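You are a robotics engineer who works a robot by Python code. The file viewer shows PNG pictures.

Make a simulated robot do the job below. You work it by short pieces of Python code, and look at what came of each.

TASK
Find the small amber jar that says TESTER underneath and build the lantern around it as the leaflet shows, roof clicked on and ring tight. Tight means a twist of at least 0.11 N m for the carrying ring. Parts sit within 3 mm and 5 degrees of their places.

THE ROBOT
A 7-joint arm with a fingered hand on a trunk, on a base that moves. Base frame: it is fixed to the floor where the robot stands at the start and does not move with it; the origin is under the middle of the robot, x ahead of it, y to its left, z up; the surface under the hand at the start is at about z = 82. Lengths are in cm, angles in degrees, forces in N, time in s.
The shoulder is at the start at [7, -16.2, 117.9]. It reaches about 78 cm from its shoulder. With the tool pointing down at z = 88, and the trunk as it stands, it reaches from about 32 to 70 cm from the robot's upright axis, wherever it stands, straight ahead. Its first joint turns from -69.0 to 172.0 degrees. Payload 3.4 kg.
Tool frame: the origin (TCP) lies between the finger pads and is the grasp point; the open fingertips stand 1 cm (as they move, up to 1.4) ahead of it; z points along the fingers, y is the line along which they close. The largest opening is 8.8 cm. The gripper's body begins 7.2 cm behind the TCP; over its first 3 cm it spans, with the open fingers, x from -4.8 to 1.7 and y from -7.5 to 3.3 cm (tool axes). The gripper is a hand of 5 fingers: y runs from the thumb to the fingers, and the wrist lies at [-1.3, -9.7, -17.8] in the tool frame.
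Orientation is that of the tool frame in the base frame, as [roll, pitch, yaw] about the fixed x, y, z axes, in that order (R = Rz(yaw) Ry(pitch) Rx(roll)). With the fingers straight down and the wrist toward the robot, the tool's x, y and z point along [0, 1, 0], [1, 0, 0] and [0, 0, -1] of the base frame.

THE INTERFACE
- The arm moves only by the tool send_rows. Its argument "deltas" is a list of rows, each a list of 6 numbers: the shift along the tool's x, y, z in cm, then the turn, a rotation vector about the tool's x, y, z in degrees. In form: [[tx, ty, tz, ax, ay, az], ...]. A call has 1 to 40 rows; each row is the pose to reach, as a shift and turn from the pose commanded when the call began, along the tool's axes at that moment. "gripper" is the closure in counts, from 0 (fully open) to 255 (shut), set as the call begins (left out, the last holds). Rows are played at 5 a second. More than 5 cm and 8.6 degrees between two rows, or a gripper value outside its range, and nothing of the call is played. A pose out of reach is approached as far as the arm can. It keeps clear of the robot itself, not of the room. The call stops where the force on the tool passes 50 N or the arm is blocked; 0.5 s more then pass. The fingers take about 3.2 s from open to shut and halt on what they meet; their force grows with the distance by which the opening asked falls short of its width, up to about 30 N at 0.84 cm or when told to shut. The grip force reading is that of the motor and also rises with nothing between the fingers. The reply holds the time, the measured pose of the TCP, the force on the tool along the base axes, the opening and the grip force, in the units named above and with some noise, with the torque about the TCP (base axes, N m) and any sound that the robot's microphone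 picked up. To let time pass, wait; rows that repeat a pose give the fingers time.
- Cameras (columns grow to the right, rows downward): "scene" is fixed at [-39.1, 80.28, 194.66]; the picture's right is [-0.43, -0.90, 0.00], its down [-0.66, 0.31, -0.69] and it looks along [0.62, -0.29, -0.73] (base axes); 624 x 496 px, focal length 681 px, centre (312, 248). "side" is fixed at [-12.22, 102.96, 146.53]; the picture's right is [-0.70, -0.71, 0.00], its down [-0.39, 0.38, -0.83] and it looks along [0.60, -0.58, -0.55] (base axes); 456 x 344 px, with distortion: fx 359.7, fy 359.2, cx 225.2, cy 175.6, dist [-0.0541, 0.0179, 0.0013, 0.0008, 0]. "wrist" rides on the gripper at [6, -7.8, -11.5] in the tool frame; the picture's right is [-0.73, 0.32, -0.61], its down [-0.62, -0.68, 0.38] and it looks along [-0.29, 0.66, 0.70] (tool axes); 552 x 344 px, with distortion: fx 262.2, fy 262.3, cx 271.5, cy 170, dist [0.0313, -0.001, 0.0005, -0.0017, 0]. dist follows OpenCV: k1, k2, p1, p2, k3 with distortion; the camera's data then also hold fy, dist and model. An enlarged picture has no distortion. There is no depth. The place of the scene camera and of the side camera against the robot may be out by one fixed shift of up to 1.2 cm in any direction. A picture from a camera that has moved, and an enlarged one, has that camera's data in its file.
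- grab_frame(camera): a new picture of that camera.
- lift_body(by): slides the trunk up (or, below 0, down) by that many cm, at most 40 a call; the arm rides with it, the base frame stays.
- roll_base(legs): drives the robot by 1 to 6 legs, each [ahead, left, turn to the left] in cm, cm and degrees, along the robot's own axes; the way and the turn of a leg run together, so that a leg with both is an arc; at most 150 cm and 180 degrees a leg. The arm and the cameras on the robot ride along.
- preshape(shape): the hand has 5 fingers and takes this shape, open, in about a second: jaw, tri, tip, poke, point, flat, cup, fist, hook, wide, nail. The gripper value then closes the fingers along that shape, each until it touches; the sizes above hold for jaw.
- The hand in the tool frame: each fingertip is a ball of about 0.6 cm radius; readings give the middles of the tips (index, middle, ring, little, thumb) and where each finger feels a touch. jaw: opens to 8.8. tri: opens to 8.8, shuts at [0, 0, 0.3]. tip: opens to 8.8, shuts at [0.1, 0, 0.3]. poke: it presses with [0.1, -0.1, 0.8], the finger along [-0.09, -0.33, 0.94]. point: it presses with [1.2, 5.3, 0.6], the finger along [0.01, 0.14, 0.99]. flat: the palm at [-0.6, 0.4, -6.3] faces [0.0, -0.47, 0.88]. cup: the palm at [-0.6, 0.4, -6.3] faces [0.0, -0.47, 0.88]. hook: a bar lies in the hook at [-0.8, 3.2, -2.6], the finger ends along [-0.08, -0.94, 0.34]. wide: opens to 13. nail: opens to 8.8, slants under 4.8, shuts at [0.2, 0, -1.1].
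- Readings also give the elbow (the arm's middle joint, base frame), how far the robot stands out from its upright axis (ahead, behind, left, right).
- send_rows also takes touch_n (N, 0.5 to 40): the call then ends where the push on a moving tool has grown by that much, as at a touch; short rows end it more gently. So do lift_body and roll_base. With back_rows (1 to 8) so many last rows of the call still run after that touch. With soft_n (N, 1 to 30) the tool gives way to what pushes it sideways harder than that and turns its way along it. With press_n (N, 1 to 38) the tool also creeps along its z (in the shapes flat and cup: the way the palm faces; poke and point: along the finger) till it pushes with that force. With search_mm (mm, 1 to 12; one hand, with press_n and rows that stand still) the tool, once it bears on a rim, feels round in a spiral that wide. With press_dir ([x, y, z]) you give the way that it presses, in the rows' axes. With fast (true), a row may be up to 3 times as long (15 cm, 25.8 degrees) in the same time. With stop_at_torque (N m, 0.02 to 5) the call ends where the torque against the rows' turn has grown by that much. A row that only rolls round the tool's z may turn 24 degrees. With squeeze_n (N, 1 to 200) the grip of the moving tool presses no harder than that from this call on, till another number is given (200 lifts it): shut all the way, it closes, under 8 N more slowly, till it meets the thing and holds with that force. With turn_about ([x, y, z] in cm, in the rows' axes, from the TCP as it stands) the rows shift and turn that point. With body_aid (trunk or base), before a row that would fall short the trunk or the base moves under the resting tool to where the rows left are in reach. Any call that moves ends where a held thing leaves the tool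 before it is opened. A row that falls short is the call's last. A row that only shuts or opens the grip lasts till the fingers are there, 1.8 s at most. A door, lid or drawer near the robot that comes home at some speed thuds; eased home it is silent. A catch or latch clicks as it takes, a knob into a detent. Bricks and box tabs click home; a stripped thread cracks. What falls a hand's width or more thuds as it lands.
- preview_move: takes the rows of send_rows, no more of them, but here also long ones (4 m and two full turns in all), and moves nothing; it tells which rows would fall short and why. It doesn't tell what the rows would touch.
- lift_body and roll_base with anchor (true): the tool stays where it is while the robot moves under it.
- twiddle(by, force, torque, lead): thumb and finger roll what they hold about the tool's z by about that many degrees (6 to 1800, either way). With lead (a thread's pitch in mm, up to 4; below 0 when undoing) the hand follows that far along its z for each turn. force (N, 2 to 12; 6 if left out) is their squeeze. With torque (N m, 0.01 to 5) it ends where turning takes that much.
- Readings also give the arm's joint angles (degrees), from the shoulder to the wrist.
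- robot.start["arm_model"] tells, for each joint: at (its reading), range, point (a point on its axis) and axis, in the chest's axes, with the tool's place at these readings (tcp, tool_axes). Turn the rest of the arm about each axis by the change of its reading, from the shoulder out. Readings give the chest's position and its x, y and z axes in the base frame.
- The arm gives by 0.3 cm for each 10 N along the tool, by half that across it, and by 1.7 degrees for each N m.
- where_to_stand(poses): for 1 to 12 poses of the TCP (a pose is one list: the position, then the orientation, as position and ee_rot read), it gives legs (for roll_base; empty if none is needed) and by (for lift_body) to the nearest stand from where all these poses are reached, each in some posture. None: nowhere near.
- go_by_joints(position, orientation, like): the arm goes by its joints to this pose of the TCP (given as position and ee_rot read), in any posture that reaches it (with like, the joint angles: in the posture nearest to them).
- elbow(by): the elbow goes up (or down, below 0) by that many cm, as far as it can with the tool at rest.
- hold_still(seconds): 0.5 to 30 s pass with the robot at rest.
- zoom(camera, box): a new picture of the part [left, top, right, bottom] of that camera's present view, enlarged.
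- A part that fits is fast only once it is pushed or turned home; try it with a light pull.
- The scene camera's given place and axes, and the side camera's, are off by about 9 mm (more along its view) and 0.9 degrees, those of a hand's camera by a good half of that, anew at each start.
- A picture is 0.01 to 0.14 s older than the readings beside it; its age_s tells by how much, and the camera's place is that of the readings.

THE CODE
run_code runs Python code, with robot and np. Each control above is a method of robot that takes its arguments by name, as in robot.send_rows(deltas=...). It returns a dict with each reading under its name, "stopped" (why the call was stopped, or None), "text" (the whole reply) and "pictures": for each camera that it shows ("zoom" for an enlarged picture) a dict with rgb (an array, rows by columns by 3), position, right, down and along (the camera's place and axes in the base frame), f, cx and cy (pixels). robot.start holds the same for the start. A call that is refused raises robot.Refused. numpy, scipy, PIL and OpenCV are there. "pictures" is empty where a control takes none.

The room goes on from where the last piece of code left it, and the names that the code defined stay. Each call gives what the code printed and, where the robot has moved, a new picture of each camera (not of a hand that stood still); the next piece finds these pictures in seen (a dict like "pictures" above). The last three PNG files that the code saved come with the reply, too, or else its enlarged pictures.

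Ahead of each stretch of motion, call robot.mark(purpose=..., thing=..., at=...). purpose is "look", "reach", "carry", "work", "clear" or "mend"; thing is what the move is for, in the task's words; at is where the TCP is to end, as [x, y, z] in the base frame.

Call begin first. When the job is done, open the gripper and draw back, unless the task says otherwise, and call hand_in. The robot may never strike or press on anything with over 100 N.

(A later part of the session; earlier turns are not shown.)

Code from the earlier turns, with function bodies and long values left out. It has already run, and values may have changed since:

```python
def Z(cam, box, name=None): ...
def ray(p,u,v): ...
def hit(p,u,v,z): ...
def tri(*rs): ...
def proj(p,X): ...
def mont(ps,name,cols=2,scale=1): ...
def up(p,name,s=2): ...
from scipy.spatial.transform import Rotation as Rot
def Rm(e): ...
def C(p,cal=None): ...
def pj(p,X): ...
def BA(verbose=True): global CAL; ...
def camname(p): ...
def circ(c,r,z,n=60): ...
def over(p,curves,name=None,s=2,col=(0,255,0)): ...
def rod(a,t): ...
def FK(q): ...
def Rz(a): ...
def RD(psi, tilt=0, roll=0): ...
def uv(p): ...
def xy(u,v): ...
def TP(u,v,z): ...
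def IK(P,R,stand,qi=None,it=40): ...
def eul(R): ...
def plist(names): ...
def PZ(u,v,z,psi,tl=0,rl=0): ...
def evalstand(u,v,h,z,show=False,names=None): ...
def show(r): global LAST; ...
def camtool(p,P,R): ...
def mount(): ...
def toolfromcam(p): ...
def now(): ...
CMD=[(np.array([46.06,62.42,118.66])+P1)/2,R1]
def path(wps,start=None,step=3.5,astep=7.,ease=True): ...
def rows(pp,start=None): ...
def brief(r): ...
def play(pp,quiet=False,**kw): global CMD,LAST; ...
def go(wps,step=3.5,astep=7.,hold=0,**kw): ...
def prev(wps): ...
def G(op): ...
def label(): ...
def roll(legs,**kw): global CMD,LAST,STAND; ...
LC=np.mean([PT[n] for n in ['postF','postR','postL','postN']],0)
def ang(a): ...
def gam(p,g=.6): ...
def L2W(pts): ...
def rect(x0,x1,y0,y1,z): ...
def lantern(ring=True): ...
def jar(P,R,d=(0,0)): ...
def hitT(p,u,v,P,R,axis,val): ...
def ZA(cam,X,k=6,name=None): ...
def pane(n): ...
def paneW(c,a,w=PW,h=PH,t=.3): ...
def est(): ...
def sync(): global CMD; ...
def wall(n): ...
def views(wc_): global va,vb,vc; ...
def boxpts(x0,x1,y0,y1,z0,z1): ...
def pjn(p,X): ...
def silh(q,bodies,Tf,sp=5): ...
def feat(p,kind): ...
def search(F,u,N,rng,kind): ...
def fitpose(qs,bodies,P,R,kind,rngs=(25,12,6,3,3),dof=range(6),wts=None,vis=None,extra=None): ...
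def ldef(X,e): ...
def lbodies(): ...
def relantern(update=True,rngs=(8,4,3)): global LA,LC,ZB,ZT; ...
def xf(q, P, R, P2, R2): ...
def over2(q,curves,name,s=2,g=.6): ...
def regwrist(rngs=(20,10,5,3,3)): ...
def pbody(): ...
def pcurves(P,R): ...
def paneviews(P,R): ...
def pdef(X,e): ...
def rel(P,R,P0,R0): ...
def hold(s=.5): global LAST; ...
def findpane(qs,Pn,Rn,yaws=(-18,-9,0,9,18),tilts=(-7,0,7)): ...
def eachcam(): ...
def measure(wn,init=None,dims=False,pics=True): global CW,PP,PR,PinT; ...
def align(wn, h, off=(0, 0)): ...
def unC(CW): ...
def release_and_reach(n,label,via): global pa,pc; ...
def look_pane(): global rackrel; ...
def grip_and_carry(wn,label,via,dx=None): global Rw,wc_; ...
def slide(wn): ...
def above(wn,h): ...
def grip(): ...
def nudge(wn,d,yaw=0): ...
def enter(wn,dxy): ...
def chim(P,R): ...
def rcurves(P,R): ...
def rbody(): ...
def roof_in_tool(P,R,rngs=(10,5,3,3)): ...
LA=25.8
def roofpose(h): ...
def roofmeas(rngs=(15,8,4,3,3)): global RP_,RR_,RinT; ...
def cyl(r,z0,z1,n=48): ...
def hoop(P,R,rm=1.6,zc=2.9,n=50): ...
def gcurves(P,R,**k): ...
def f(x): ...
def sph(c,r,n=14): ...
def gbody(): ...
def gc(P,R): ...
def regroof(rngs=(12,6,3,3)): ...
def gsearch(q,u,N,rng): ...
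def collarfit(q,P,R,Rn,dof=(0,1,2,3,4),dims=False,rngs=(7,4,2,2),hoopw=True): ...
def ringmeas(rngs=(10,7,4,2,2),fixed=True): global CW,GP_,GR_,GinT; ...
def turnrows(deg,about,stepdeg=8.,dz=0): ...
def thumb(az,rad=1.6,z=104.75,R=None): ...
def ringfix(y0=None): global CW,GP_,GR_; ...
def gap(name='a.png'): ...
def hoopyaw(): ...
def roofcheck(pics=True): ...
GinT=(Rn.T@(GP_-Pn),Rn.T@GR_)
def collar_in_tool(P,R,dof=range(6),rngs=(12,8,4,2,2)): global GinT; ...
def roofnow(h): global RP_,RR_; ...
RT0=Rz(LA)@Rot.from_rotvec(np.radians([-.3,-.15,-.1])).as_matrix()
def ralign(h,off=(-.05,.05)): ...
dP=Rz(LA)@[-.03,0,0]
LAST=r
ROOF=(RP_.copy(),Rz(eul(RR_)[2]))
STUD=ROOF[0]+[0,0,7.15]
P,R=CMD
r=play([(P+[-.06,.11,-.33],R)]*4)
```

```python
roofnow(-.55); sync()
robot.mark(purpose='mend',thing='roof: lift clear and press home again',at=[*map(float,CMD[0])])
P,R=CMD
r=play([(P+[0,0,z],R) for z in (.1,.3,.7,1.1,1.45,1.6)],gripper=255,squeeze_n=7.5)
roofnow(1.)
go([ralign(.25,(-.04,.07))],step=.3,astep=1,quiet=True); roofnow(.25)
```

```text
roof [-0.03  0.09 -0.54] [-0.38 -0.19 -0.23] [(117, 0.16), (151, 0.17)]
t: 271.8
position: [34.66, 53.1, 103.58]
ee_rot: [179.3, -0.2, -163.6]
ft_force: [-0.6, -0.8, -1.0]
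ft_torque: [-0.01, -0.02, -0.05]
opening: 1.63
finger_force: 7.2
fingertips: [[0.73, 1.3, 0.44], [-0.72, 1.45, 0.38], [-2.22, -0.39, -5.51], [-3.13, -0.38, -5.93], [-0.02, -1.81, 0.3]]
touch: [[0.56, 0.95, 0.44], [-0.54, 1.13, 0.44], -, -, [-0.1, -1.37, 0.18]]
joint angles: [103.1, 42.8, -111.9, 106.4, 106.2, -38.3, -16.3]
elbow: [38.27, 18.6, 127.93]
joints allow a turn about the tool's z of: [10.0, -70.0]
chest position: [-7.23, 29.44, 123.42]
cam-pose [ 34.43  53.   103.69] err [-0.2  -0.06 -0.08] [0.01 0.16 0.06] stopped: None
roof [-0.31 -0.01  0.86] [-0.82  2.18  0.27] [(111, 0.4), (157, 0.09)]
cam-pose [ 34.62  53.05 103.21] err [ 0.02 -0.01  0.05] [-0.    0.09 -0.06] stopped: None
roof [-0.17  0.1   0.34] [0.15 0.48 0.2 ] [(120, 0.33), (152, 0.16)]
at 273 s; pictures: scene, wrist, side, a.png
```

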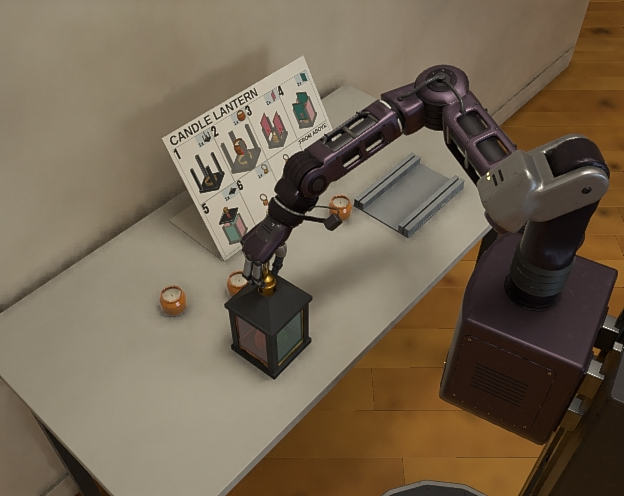

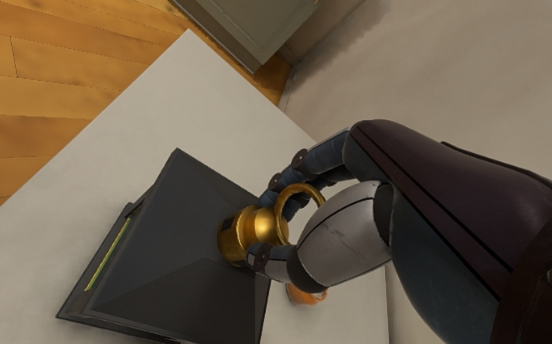

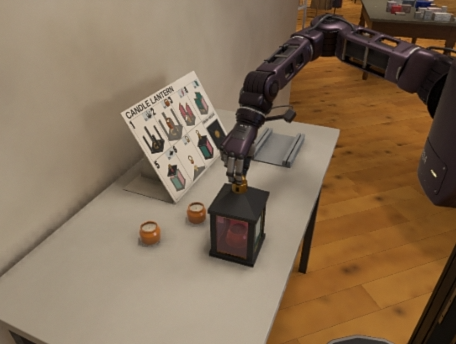

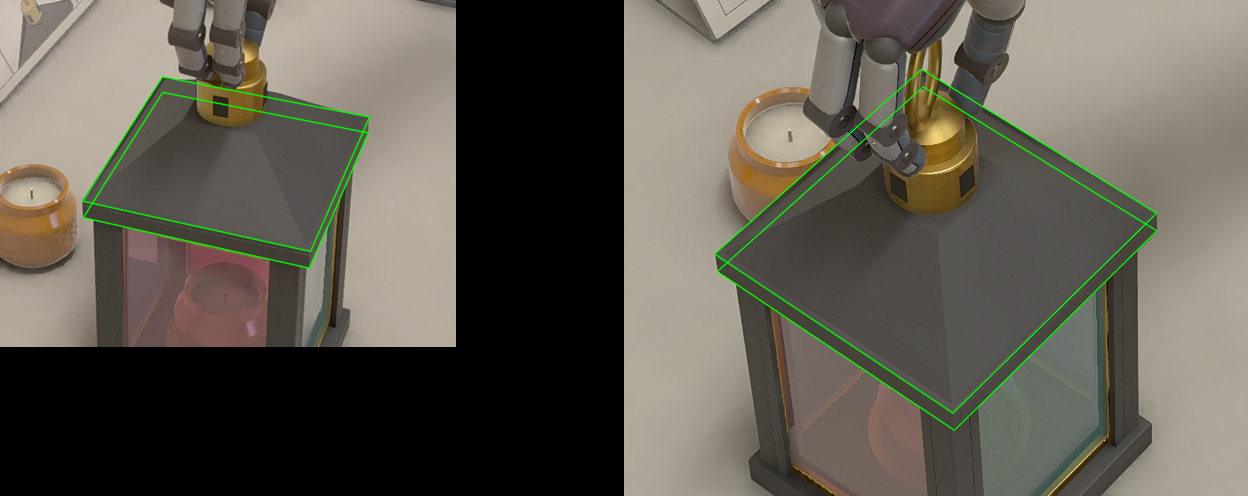

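```python
import inspect
roofnow(.34)
r=hold(.5); brief(r)
print(now(), CMD)
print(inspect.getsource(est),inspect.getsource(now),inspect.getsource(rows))
```

```text
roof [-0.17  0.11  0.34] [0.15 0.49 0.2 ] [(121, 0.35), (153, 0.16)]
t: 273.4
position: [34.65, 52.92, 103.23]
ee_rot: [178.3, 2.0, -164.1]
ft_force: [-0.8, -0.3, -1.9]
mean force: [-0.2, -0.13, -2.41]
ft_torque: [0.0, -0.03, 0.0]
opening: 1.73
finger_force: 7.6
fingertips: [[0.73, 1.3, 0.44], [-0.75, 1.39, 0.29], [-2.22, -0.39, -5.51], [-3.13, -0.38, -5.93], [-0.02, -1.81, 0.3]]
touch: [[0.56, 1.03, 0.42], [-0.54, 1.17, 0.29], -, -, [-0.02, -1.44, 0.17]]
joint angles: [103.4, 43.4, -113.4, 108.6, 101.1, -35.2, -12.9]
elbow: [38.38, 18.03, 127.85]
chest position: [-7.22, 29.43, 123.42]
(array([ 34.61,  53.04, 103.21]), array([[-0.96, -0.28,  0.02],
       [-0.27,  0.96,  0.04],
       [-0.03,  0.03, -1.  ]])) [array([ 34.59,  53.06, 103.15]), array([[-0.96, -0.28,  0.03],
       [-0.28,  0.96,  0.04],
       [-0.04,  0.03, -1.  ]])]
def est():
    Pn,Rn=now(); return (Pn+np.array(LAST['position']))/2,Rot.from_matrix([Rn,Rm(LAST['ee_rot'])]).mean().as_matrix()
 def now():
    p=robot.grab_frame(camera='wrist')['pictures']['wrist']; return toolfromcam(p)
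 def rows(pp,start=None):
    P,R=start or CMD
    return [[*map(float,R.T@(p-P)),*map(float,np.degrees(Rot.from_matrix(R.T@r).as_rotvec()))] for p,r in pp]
at 274 s; pictures: scene, wrist, side, a.png
```

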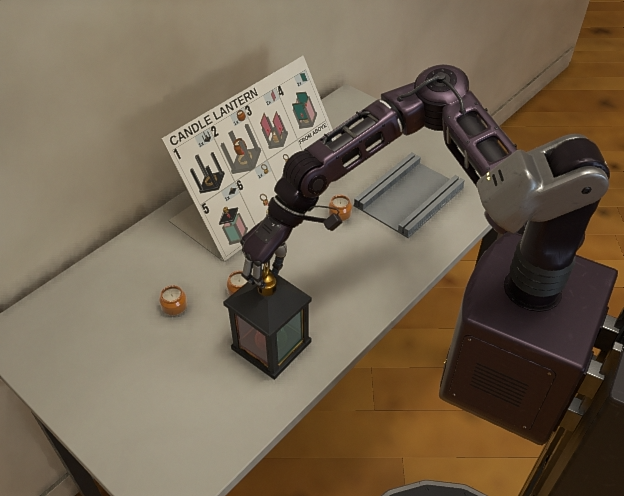

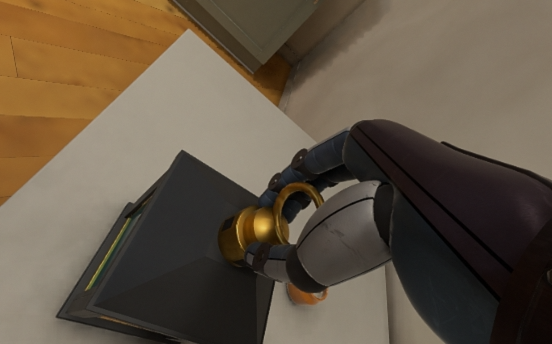

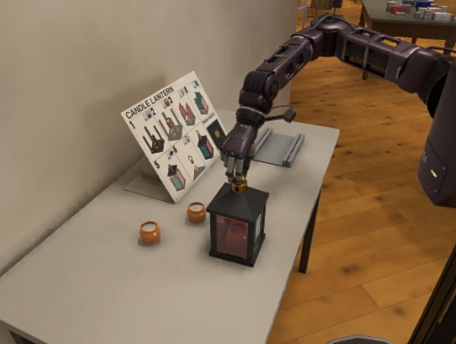

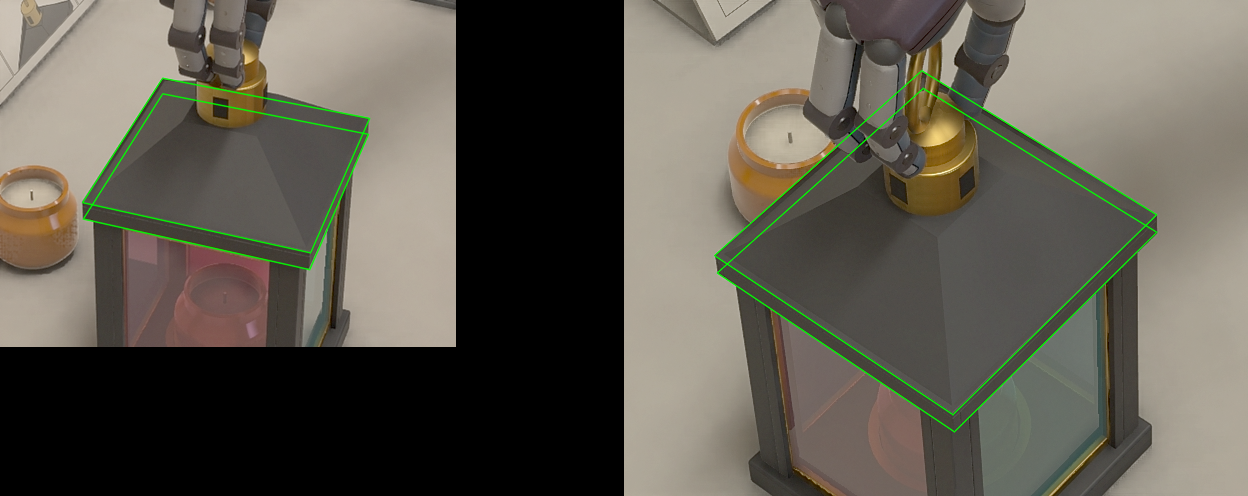

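```python
P1,R1=ralign(.22,(-.04,.07))
print(P1-CMD[0],np.degrees(Rot.from_matrix(R1@CMD[1].T).as_rotvec()), rel(LC,RT0,LC,Rz(LA)))
robot.mark(purpose='mend',thing='roof',at=[float(x) for x in P1-[0,0,.9]])
pp=[(P1,R1)]+[(P1-[0,0,d],R1) for d in np.arange(.12,1.33,.12)]
r=play(pp,touch_n=6)
roofnow(-.55)
```

```text
[ 0.04  0.04 -0.12] [-0.12 -0.77 -0.3 ] (array([0., 0., 0.]), array([-0.3 , -0.15, -0.1 ]))
t: 276.7
position: [34.62, 53.12, 102.0]
ee_rot: [179.1, 2.7, -164.1]
ft_force: [-0.5, -0.1, 0.7]
ft_torque: [-0.01, 0.02, 0.0]
opening: 1.75
finger_force: 7.2
fingertips: [[0.68, 1.26, 0.31], [-0.75, 1.39, 0.29], [-2.22, -0.39, -5.51], [-3.13, -0.38, -5.93], [-0.1, -1.8, 0.26]]
touch: [[0.64, 0.95, 0.33], [-0.63, 1.09, 0.34], -, -, [-0.17, -1.38, 0.21]]
joint angles: [102.5, 42.6, -114.3, 108.5, 98.3, -34.4, -11.3]
elbow: [38.25, 18.6, 127.54]
joints allow a turn about the tool's z of: [0.0, -90.0]
chest position: [-7.26, 29.41, 123.42]
stopped in row 12: the force on the tool changed by as much as was asked; the commanded pose now lies on the row's line, as far along as the tool got
cam-pose [ 34.59  53.09 102.02] err [-0.03 -0.01  0.31] [-0.18  0.02  0.21] stopped: stopped in row 12: the force on the tool changed by as much as was asked; the commanded pose now lies on the row's line, as far along as the tool got
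roof [-0.04  0.13 -0.66] [-0.3  -0.13 -0.15] [(107, 0.12), (147, 0.16)]
at 277 s; pictures: scene, wrist, side, a.png
```

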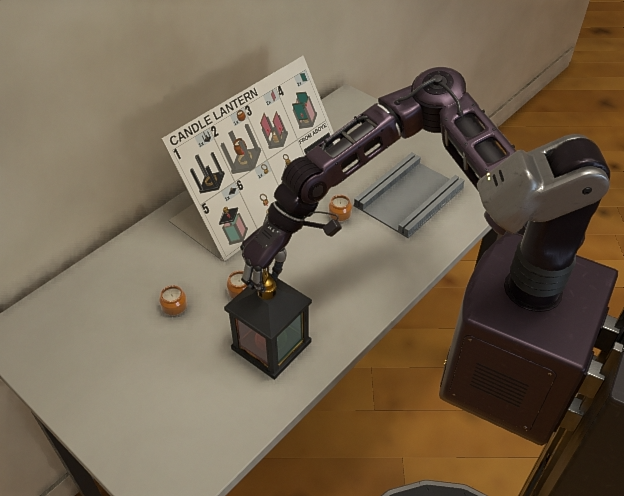

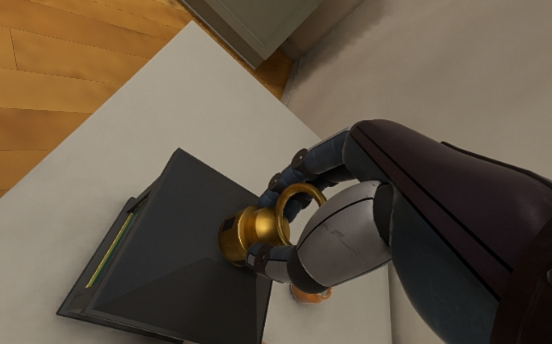

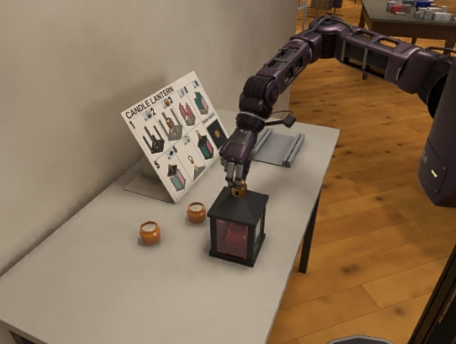

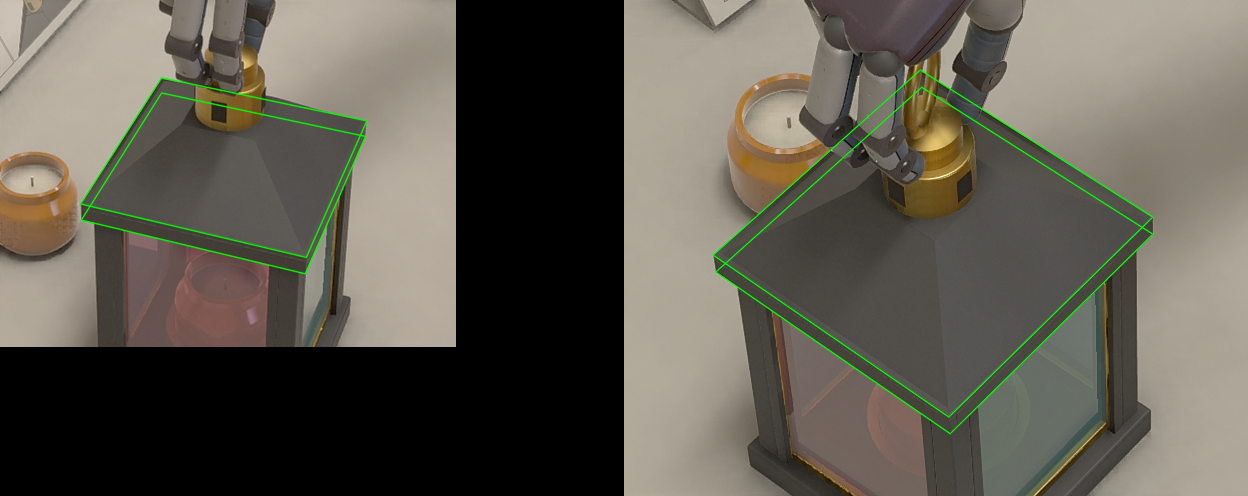

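```python
print(LAST['text'])
for d in (15,30,45):
    print(d,robot.preview_move(deltas=rows(turnrows(d,np.array([-.05,-.25,.97]),5)))['text'])
print([ (j['range']) for j in robot.start['arm_model']['joints']] if 'joints' in robot.start['arm_model'] else robot.start['arm_model'])
```

```text
t: 276.7
position: [34.62, 53.12, 102.0]
ee_rot: [179.1, 2.7, -164.1]
ft_force: [-0.5, -0.1, 0.7]
ft_torque: [-0.01, 0.02, 0.0]
opening: 1.75
finger_force: 7.2
shape: tri
fingertips: [[0.68, 1.26, 0.31], [-0.75, 1.39, 0.29], [-2.22, -0.39, -5.51], [-3.13, -0.38, -5.93], [-0.1, -1.8, 0.26]]
touch: [[0.64, 0.95, 0.33], [-0.63, 1.09, 0.34], -, -, [-0.17, -1.38, 0.21]]
joint angles: [102.5, 42.6, -114.3, 108.5, 98.3, -34.4, -11.3]
elbow: [38.25, 18.6, 127.54]
joints allow a turn about the tool's z of: [0.0, -90.0]
trunk travel left (down, up): [-72.0, 22.0]
robot x, y, heading: [-7.35, 29.47, 35.2]
stands out: [53.1, 26.1, 26.1, 42.5]
chest position: [-7.26, 29.41, 123.42]
chest axes: [[0.8182, 0.5749, -0.0007], [-0.5749, 0.8182, 0.0015], [0.0015, -0.0008, 1.0]]
stopped in row 12: the force on the tool changed by as much as was asked; the commanded pose now lies on the row's line, as far along as the tool got
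15 every row is in reach
fingertips at the last pose, as now bent (base frame): [[34.0, 54.5, 101.6], [35.5, 54.6, 101.7], [36.7, 52.7, 107.5], [37.6, 52.7, 108.0], [34.9, 51.4, 101.6]]
30 every row is in reach
fingertips at the last pose, as now bent (base frame): [[34.5, 54.7, 101.6], [35.9, 54.4, 101.7], [36.6, 52.3, 107.5], [37.4, 52.0, 108.0], [34.5, 51.5, 101.6]]
45 every row is in reach
fingertips at the last pose, as now bent (base frame): [[34.9, 54.7, 101.6], [36.3, 54.1, 101.7], [36.3, 51.8, 107.5], [37.1, 51.4, 108.0], [34.1, 51.6, 101.6]]
{'at': [109.8, 27.54, -91.71, 90.99, 74.41, -80.81, 64.97], 'range': [[-66.0, 170.0], [-23.0, 147.0], [-147.0, 147.0], [2.0, 144.0], [-164.0, 164.0], [-81.0, 81.0], [-172.0, 172.0]], 'point': [[6.88, -9.37, 0.02], [6.88, -16.02, 0.03], [14.6, -20.3, 2.82], [33.91, -27.77, 9.72], [39.9, -21.57, 11.61], [47.54, -5.7, 13.79], [50.86, -5.71, 9.4]], 'axis': [[0.0, -1.0, 0.0012], [0.3397, -0.0011, -0.9405], [0.8339, -0.4621, 0.3018], [-0.3266, 0.0276, 0.9447], [0.4304, 0.8943, 0.1227], [0.7228, -0.4228, 0.5467], [0.6026, -0.0018, -0.7981]], 'slides': [False, False, False, False, False, False, False], 'tcp': [57.25, -4.47, -3.99], 'tool_axes': [[0.0009, 1.0, -0.0016], [1.0, -0.0008, 0.001], [0.001, -0.0016, -1.0]]}
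at 277 s; pictures: scene, wrist, side
```

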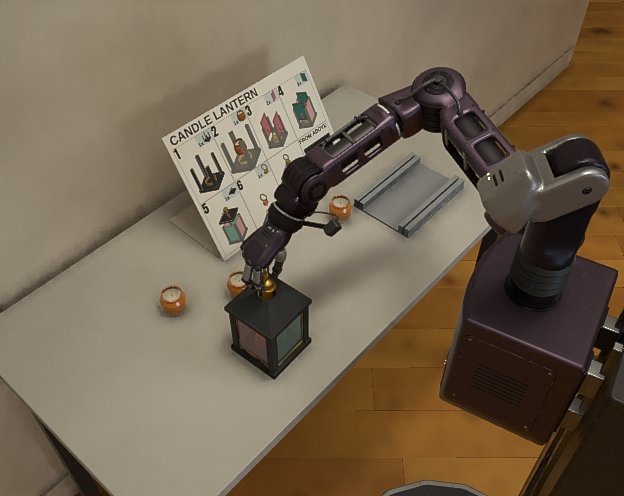

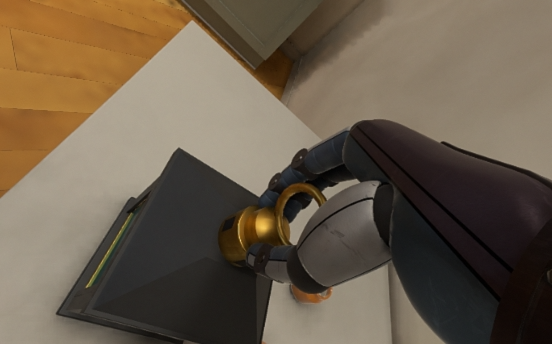

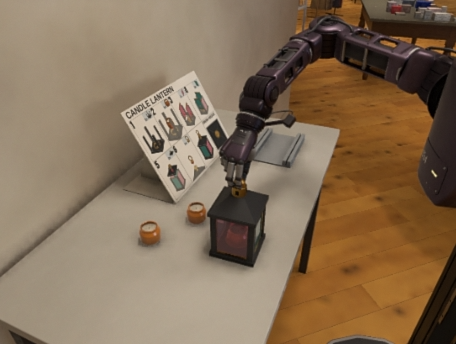

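```python
robot.mark(purpose='work',thing='roof',at=[float(x) for x in CMD[0]-[0,0,.2]])
r=play([tuple(CMD)]*7,gripper=255,squeeze_n=14,press_n=14)
roofnow(-.6)
```

```text
t: 278.3
position: [34.5, 53.17, 101.9]
ee_rot: [178.3, 2.9, -164.2]
ft_force: [-1.3, -1.3, 10.6]
mean force: [0.01, -1.42, 9.33]
ft_torque: [0.04, 0.01, 0.01]
opening: 1.58
finger_force: 13.8
fingertips: [[0.73, 1.18, 0.39], [-0.72, 1.37, 0.28], [-2.22, -0.39, -5.51], [-3.13, -0.38, -5.93], [-0.07, -1.8, 0.22]]
touch: [[0.55, 1.11, 0.6], [-0.7, 1.03, 0.35], -, -, [-0.14, -1.34, 0.33]]
joint angles: [102.0, 42.9, -114.1, 108.5, 97.9, -33.8, -11.3]
elbow: [38.28, 18.66, 127.28]
joints allow a turn about the tool's z of: [0.0, -90.0]
chest position: [-7.27, 29.37, 123.37]
heard: snap
cam-pose [ 34.47  53.14 101.99] err [-0.12  0.05 -0.03] [ 0.57 -0.04 -0.07] stopped: None
roof [-0.04  0.07 -0.64] [-0.31 -0.14 -0.15] [(110, 0.12), (151, 0.16)]
at 278 s; pictures: scene, wrist, side, a.png
```

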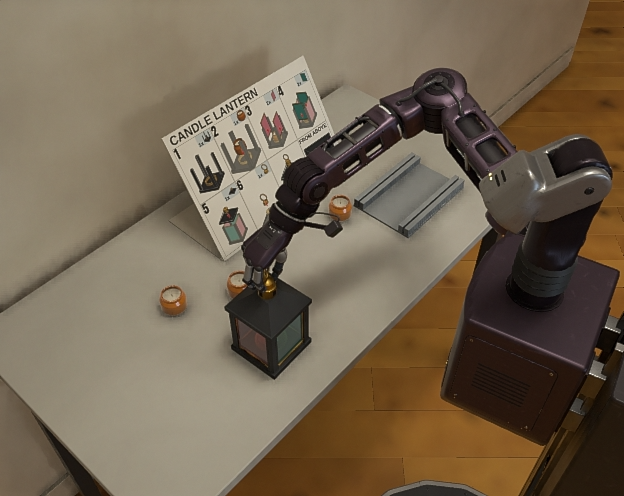

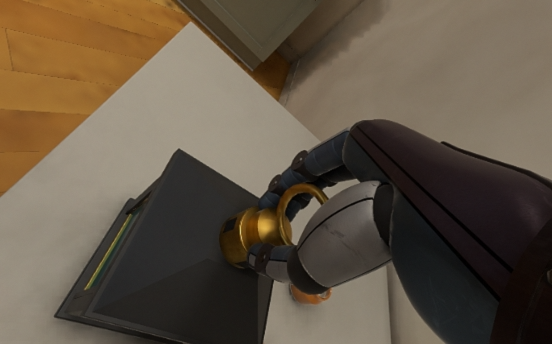

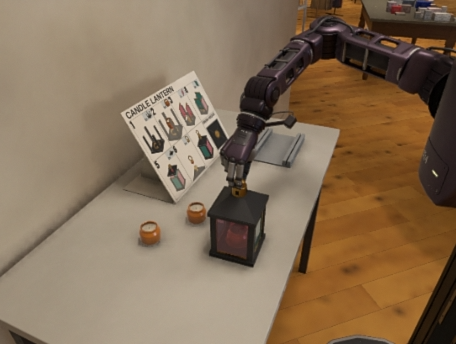

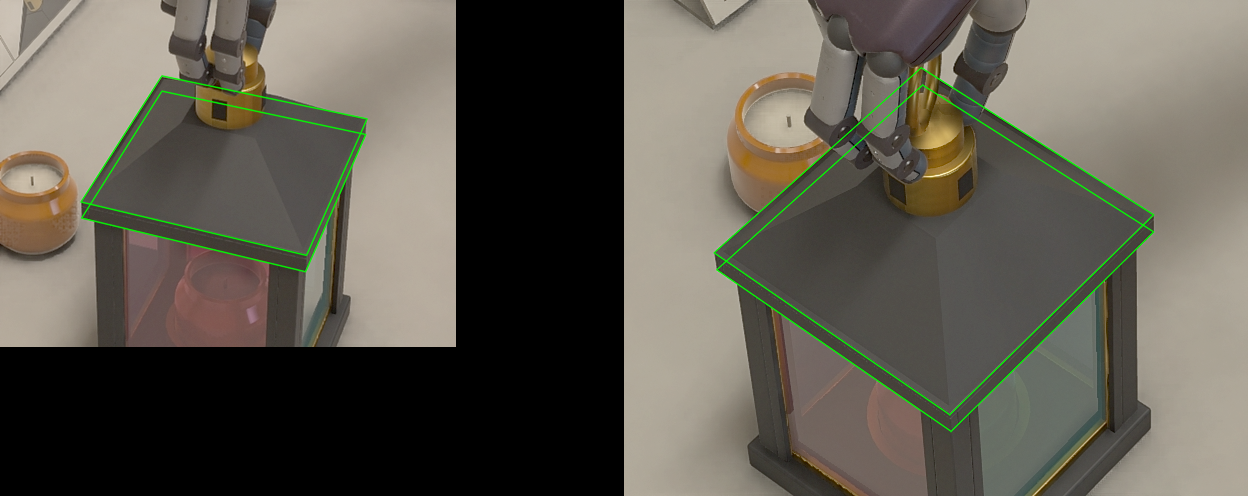

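```python
Rn=CMD[1]
d=Rn.T@np.array([0,-.03,.48])
r=robot.send_rows(deltas=[[*map(float,d*k),0,0,0] for k in (.4,.75,1,1,1)]); LAST=r; brief(r); sync()
Pc,Rc=collar_in_tool(STUD+[0,0,-.78],Rz(-36),dof=(0,1,2,5))
print(CMD[0])
over2(C(ZA('side',STUD,12)),[],'b.png'); over2(C(ZA('scene',STUD,14)),[],'c.png')
```

```text
t: 279.3
position: [34.76, 53.06, 102.07]
ee_rot: [178.7, 2.7, -164.2]
ft_force: [0.0, 0.3, 3.6]
mean force: [0.16, -0.07, 2.97]
ft_torque: [0.02, -0.01, -0.03]
opening: 1.59
finger_force: 14.1
fingertips: [[0.75, 1.25, 0.38], [-0.65, 1.3, 0.39], [-2.22, -0.39, -5.51], [-3.13, -0.38, -5.93], [0.04, -1.7, 0.24]]
touch: [[0.66, 1.02, 0.47], [-0.62, 1.11, 0.41], -, -, [-0.18, -1.42, 0.19]]
joint angles: [102.1, 42.9, -114.0, 108.5, 98.1, -34.3, -11.3]
elbow: [38.39, 18.69, 127.36]
joints allow a turn about the tool's z of: [0.0, -90.0]
chest position: [-7.05, 29.3, 123.46]
collar in tool [-0.02 -0.24  0.93] vs stud [-0.04 -0.21 -0.7 ] yaw -36.2 axis [0. 0.] (np.int64(84), np.float64(0.25871198403740747))
[ 34.67  53.02 102.08]
at 279 s; pictures: scene, wrist, side, a.png, b.png, c.png
```

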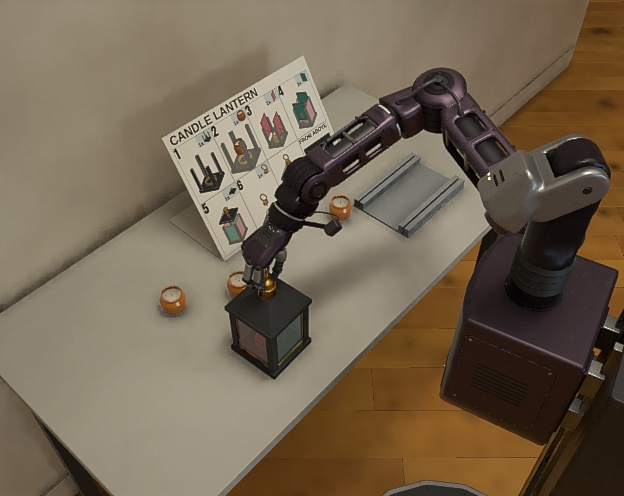

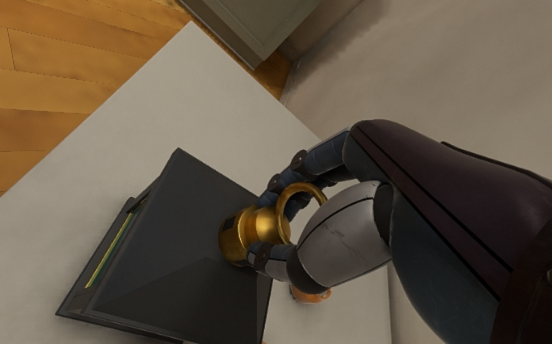

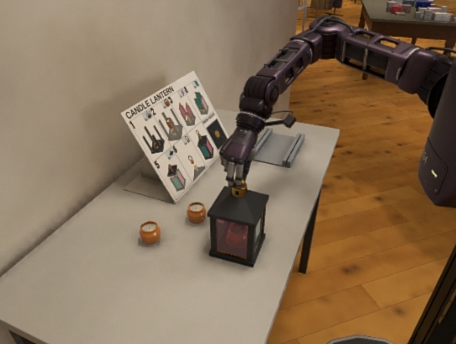

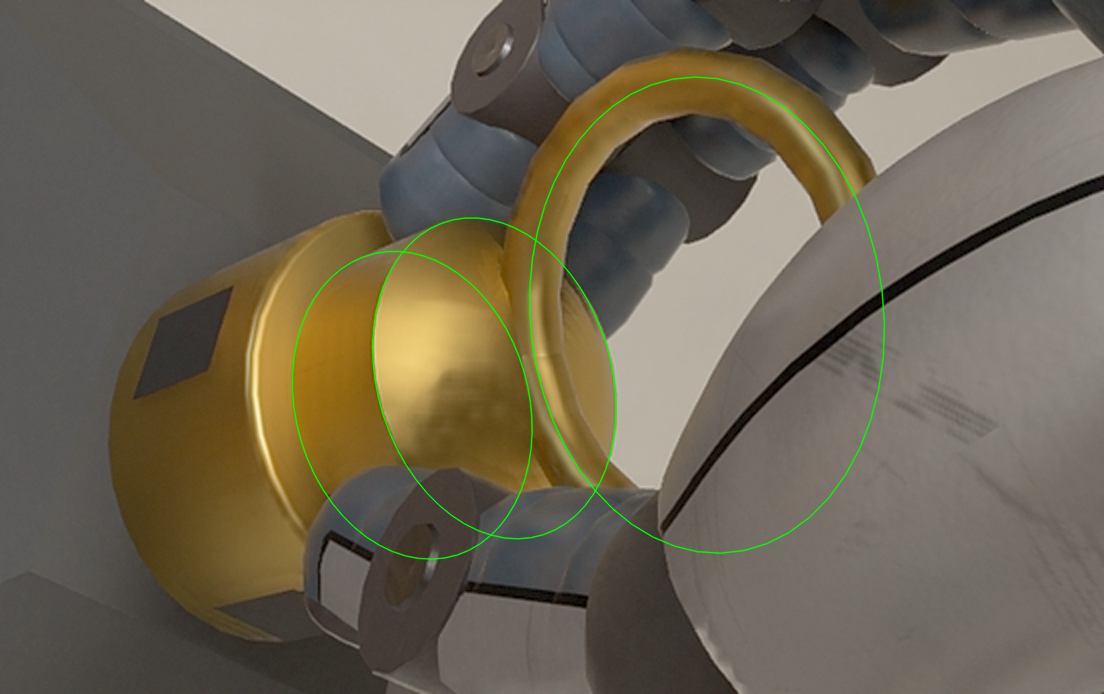

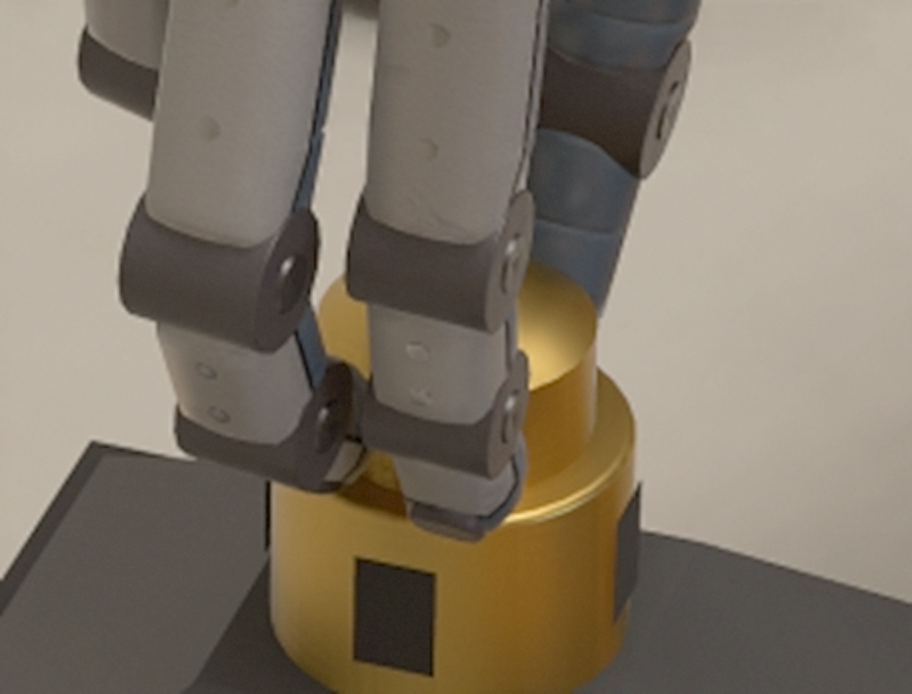

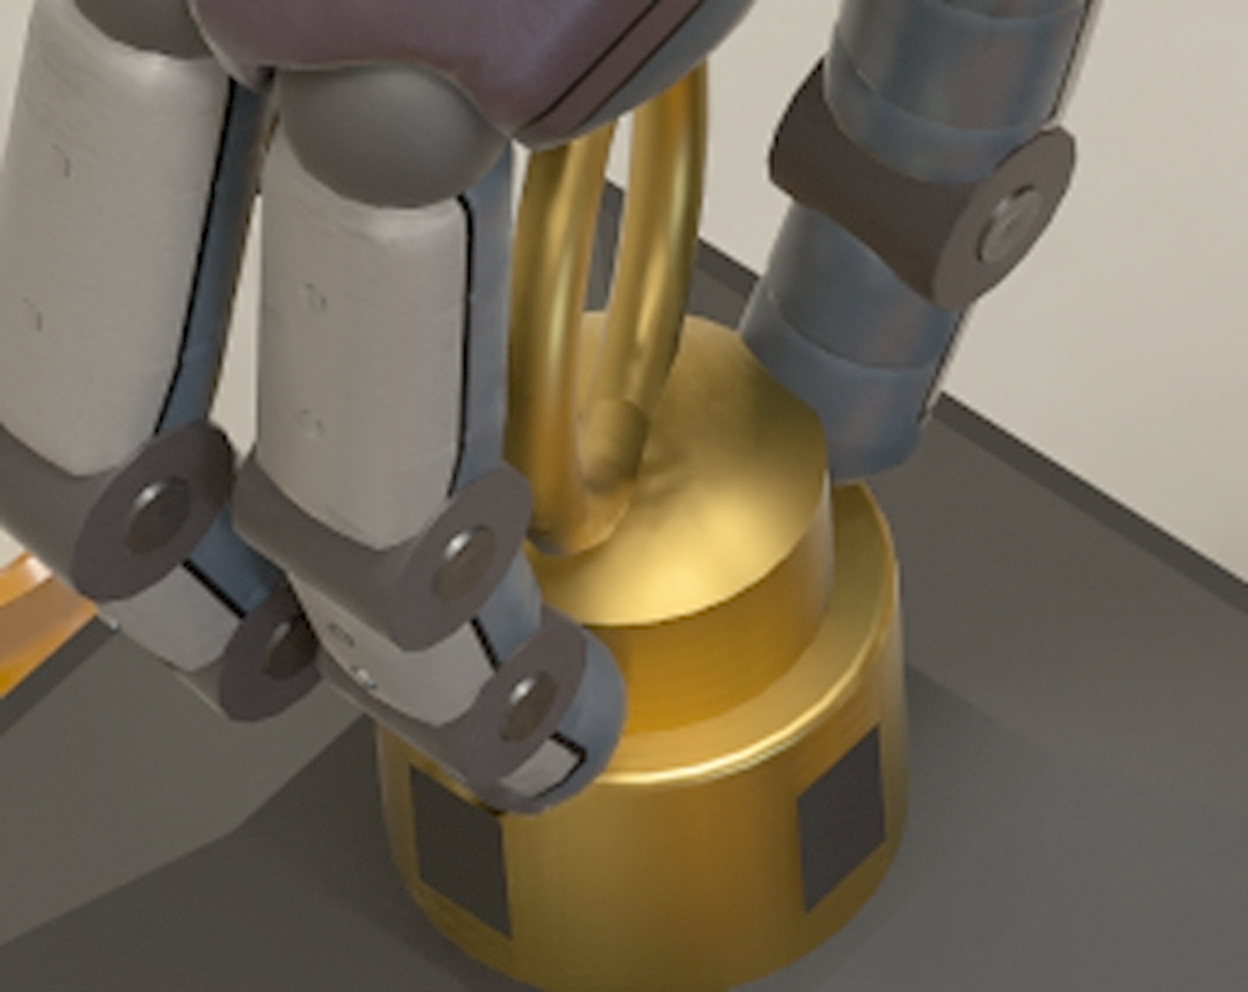

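```python
robot.mark(purpose='work',thing='carrying ring',at=[float(x) for x in CMD[0]])
pp=[(p+[0,0,.08],R) for p,R in turnrows(24,GinT[0],1.5)]
r=play(pp,stop_at_torque=.15)
Pc,Rc=collar_in_tool(STUD+[0,0,-.78],Rz(-45),dof=(0,1,2,5))
print('tool yaw',eul(now()[1]))
def ft(n=12):
    a=[robot.grab_frame(camera='side') for _ in range(n)]
    if 'ft_torque' not in a[0]: return a[0].keys()
    return np.mean([x['ft_force'] for x in a],0),np.mean([x['ft_torque'] for x in a],0)*1000,np.std([x['ft_torque'] for x in a],0)*1000
print(ft(6))
```

```text
t: 284.8
position: [34.61, 52.99, 102.08]
ee_rot: [178.6, 2.9, 171.9]
ft_force: [-1.8, 1.1, 1.3]
ft_torque: [0.01, -0.01, 0.18]
opening: 1.52
finger_force: 13.2
fingertips: [[0.8, 1.31, 0.33], [-0.85, 1.45, 0.32], [-2.22, -0.39, -5.51], [-3.13, -0.38, -5.93], [-0.09, -1.77, 0.24]]
touch: [[0.57, 1.01, 0.29], [-0.62, 0.96, 0.33], -, -, [-0.03, -1.38, 0.21]]
joint angles: [103.3, 42.4, -114.9, 117.7, 63.3, -40.5, 41.5]
elbow: [38.35, 18.84, 127.89]
joints allow a turn about the tool's z of: [150.0, -10.0]
chest position: [-7.07, 29.34, 123.44]
cam-pose [ 34.63  53.06 102.07] err [-0.13  0.01 -0.09] [-0.05 -0.22  0.19] stopped: None
collar in tool [-0.08 -0.26  0.94] vs stud [-0.02 -0.19 -0.73] yaw -47.5 axis [0. 0.] (np.int64(79), np.float64(0.3269864457815498))
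tool yaw [178.74   2.89 172.01]
dict_keys(['stopped', 'text', 'taken', 'pictures'])
at 285 s; pictures: scene, wrist, side, a.png
```

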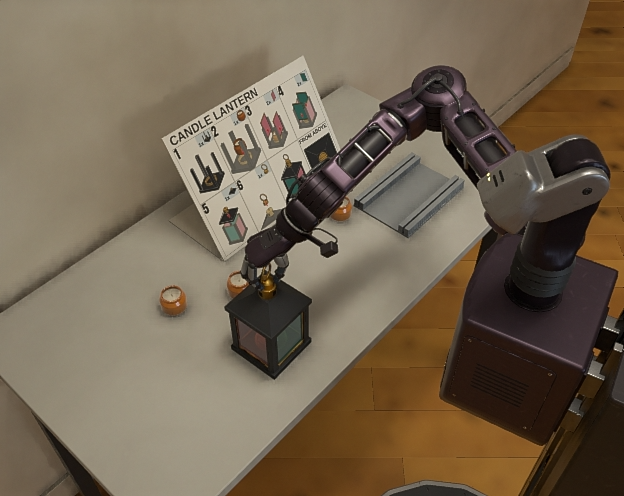

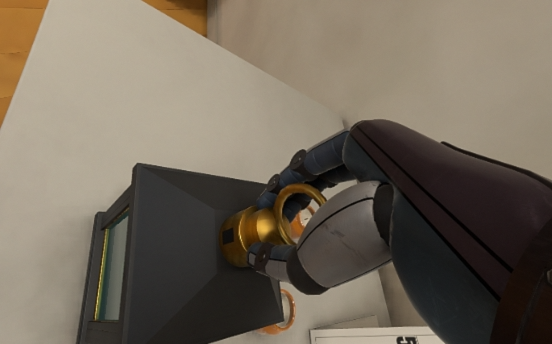

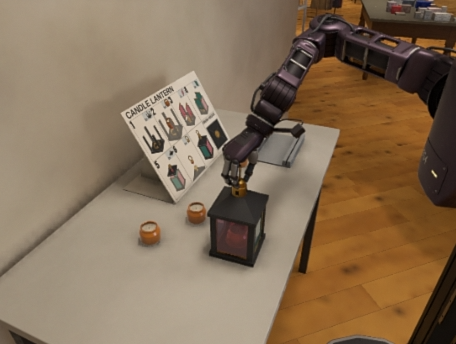

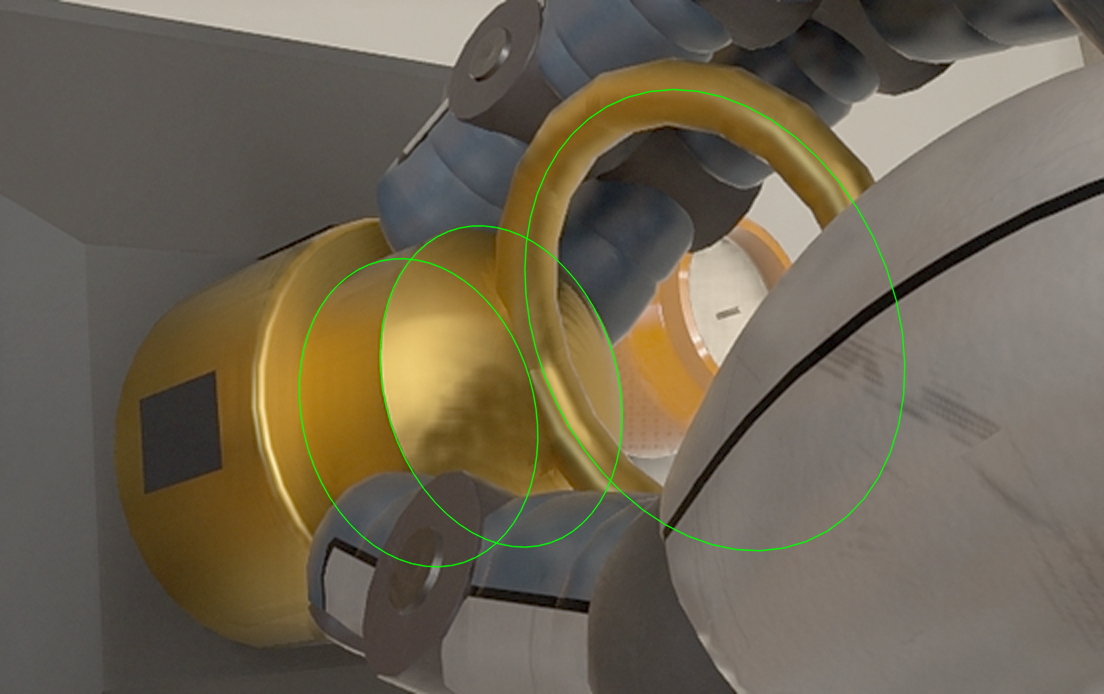

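```python
T=[]
for i in range(3):
    r=hold(.5); T.append(r['ft_torque']); print([l for l in r['text'].split('\n') if l.startswith(('mean','ft_','heard'))])
print(np.mean(T,0))
roofnow(-.64)
over2(C(ZA('side',STUD,12)),[],'b.png'); over2(C(ZA('scene',STUD,14)),[],'c.png')
```

```text
['ft_force: [-0.1, 0.8, 0.2]', 'mean force: [-0.38, 0.11, 0.96]', 'ft_torque: [0.03, 0.01, 0.16]']
['ft_force: [-0.4, 0.6, 1.2]', 'mean force: [-0.53, 0.45, 0.77]', 'ft_torque: [0.02, -0.02, 0.17]']
['ft_force: [-0.4, 0.6, 1.1]', 'mean force: [-0.85, 0.14, 1.09]', 'ft_torque: [0.02, -0.02, 0.14]']
[ 0.02 -0.01  0.16]
roof [-0.04  0.08 -0.64] [-0.27 -0.13 -0.19] [(110, 0.13), (155, 0.13)]
at 286 s; pictures: scene, wrist, side, a.png, b.png, c.png
```

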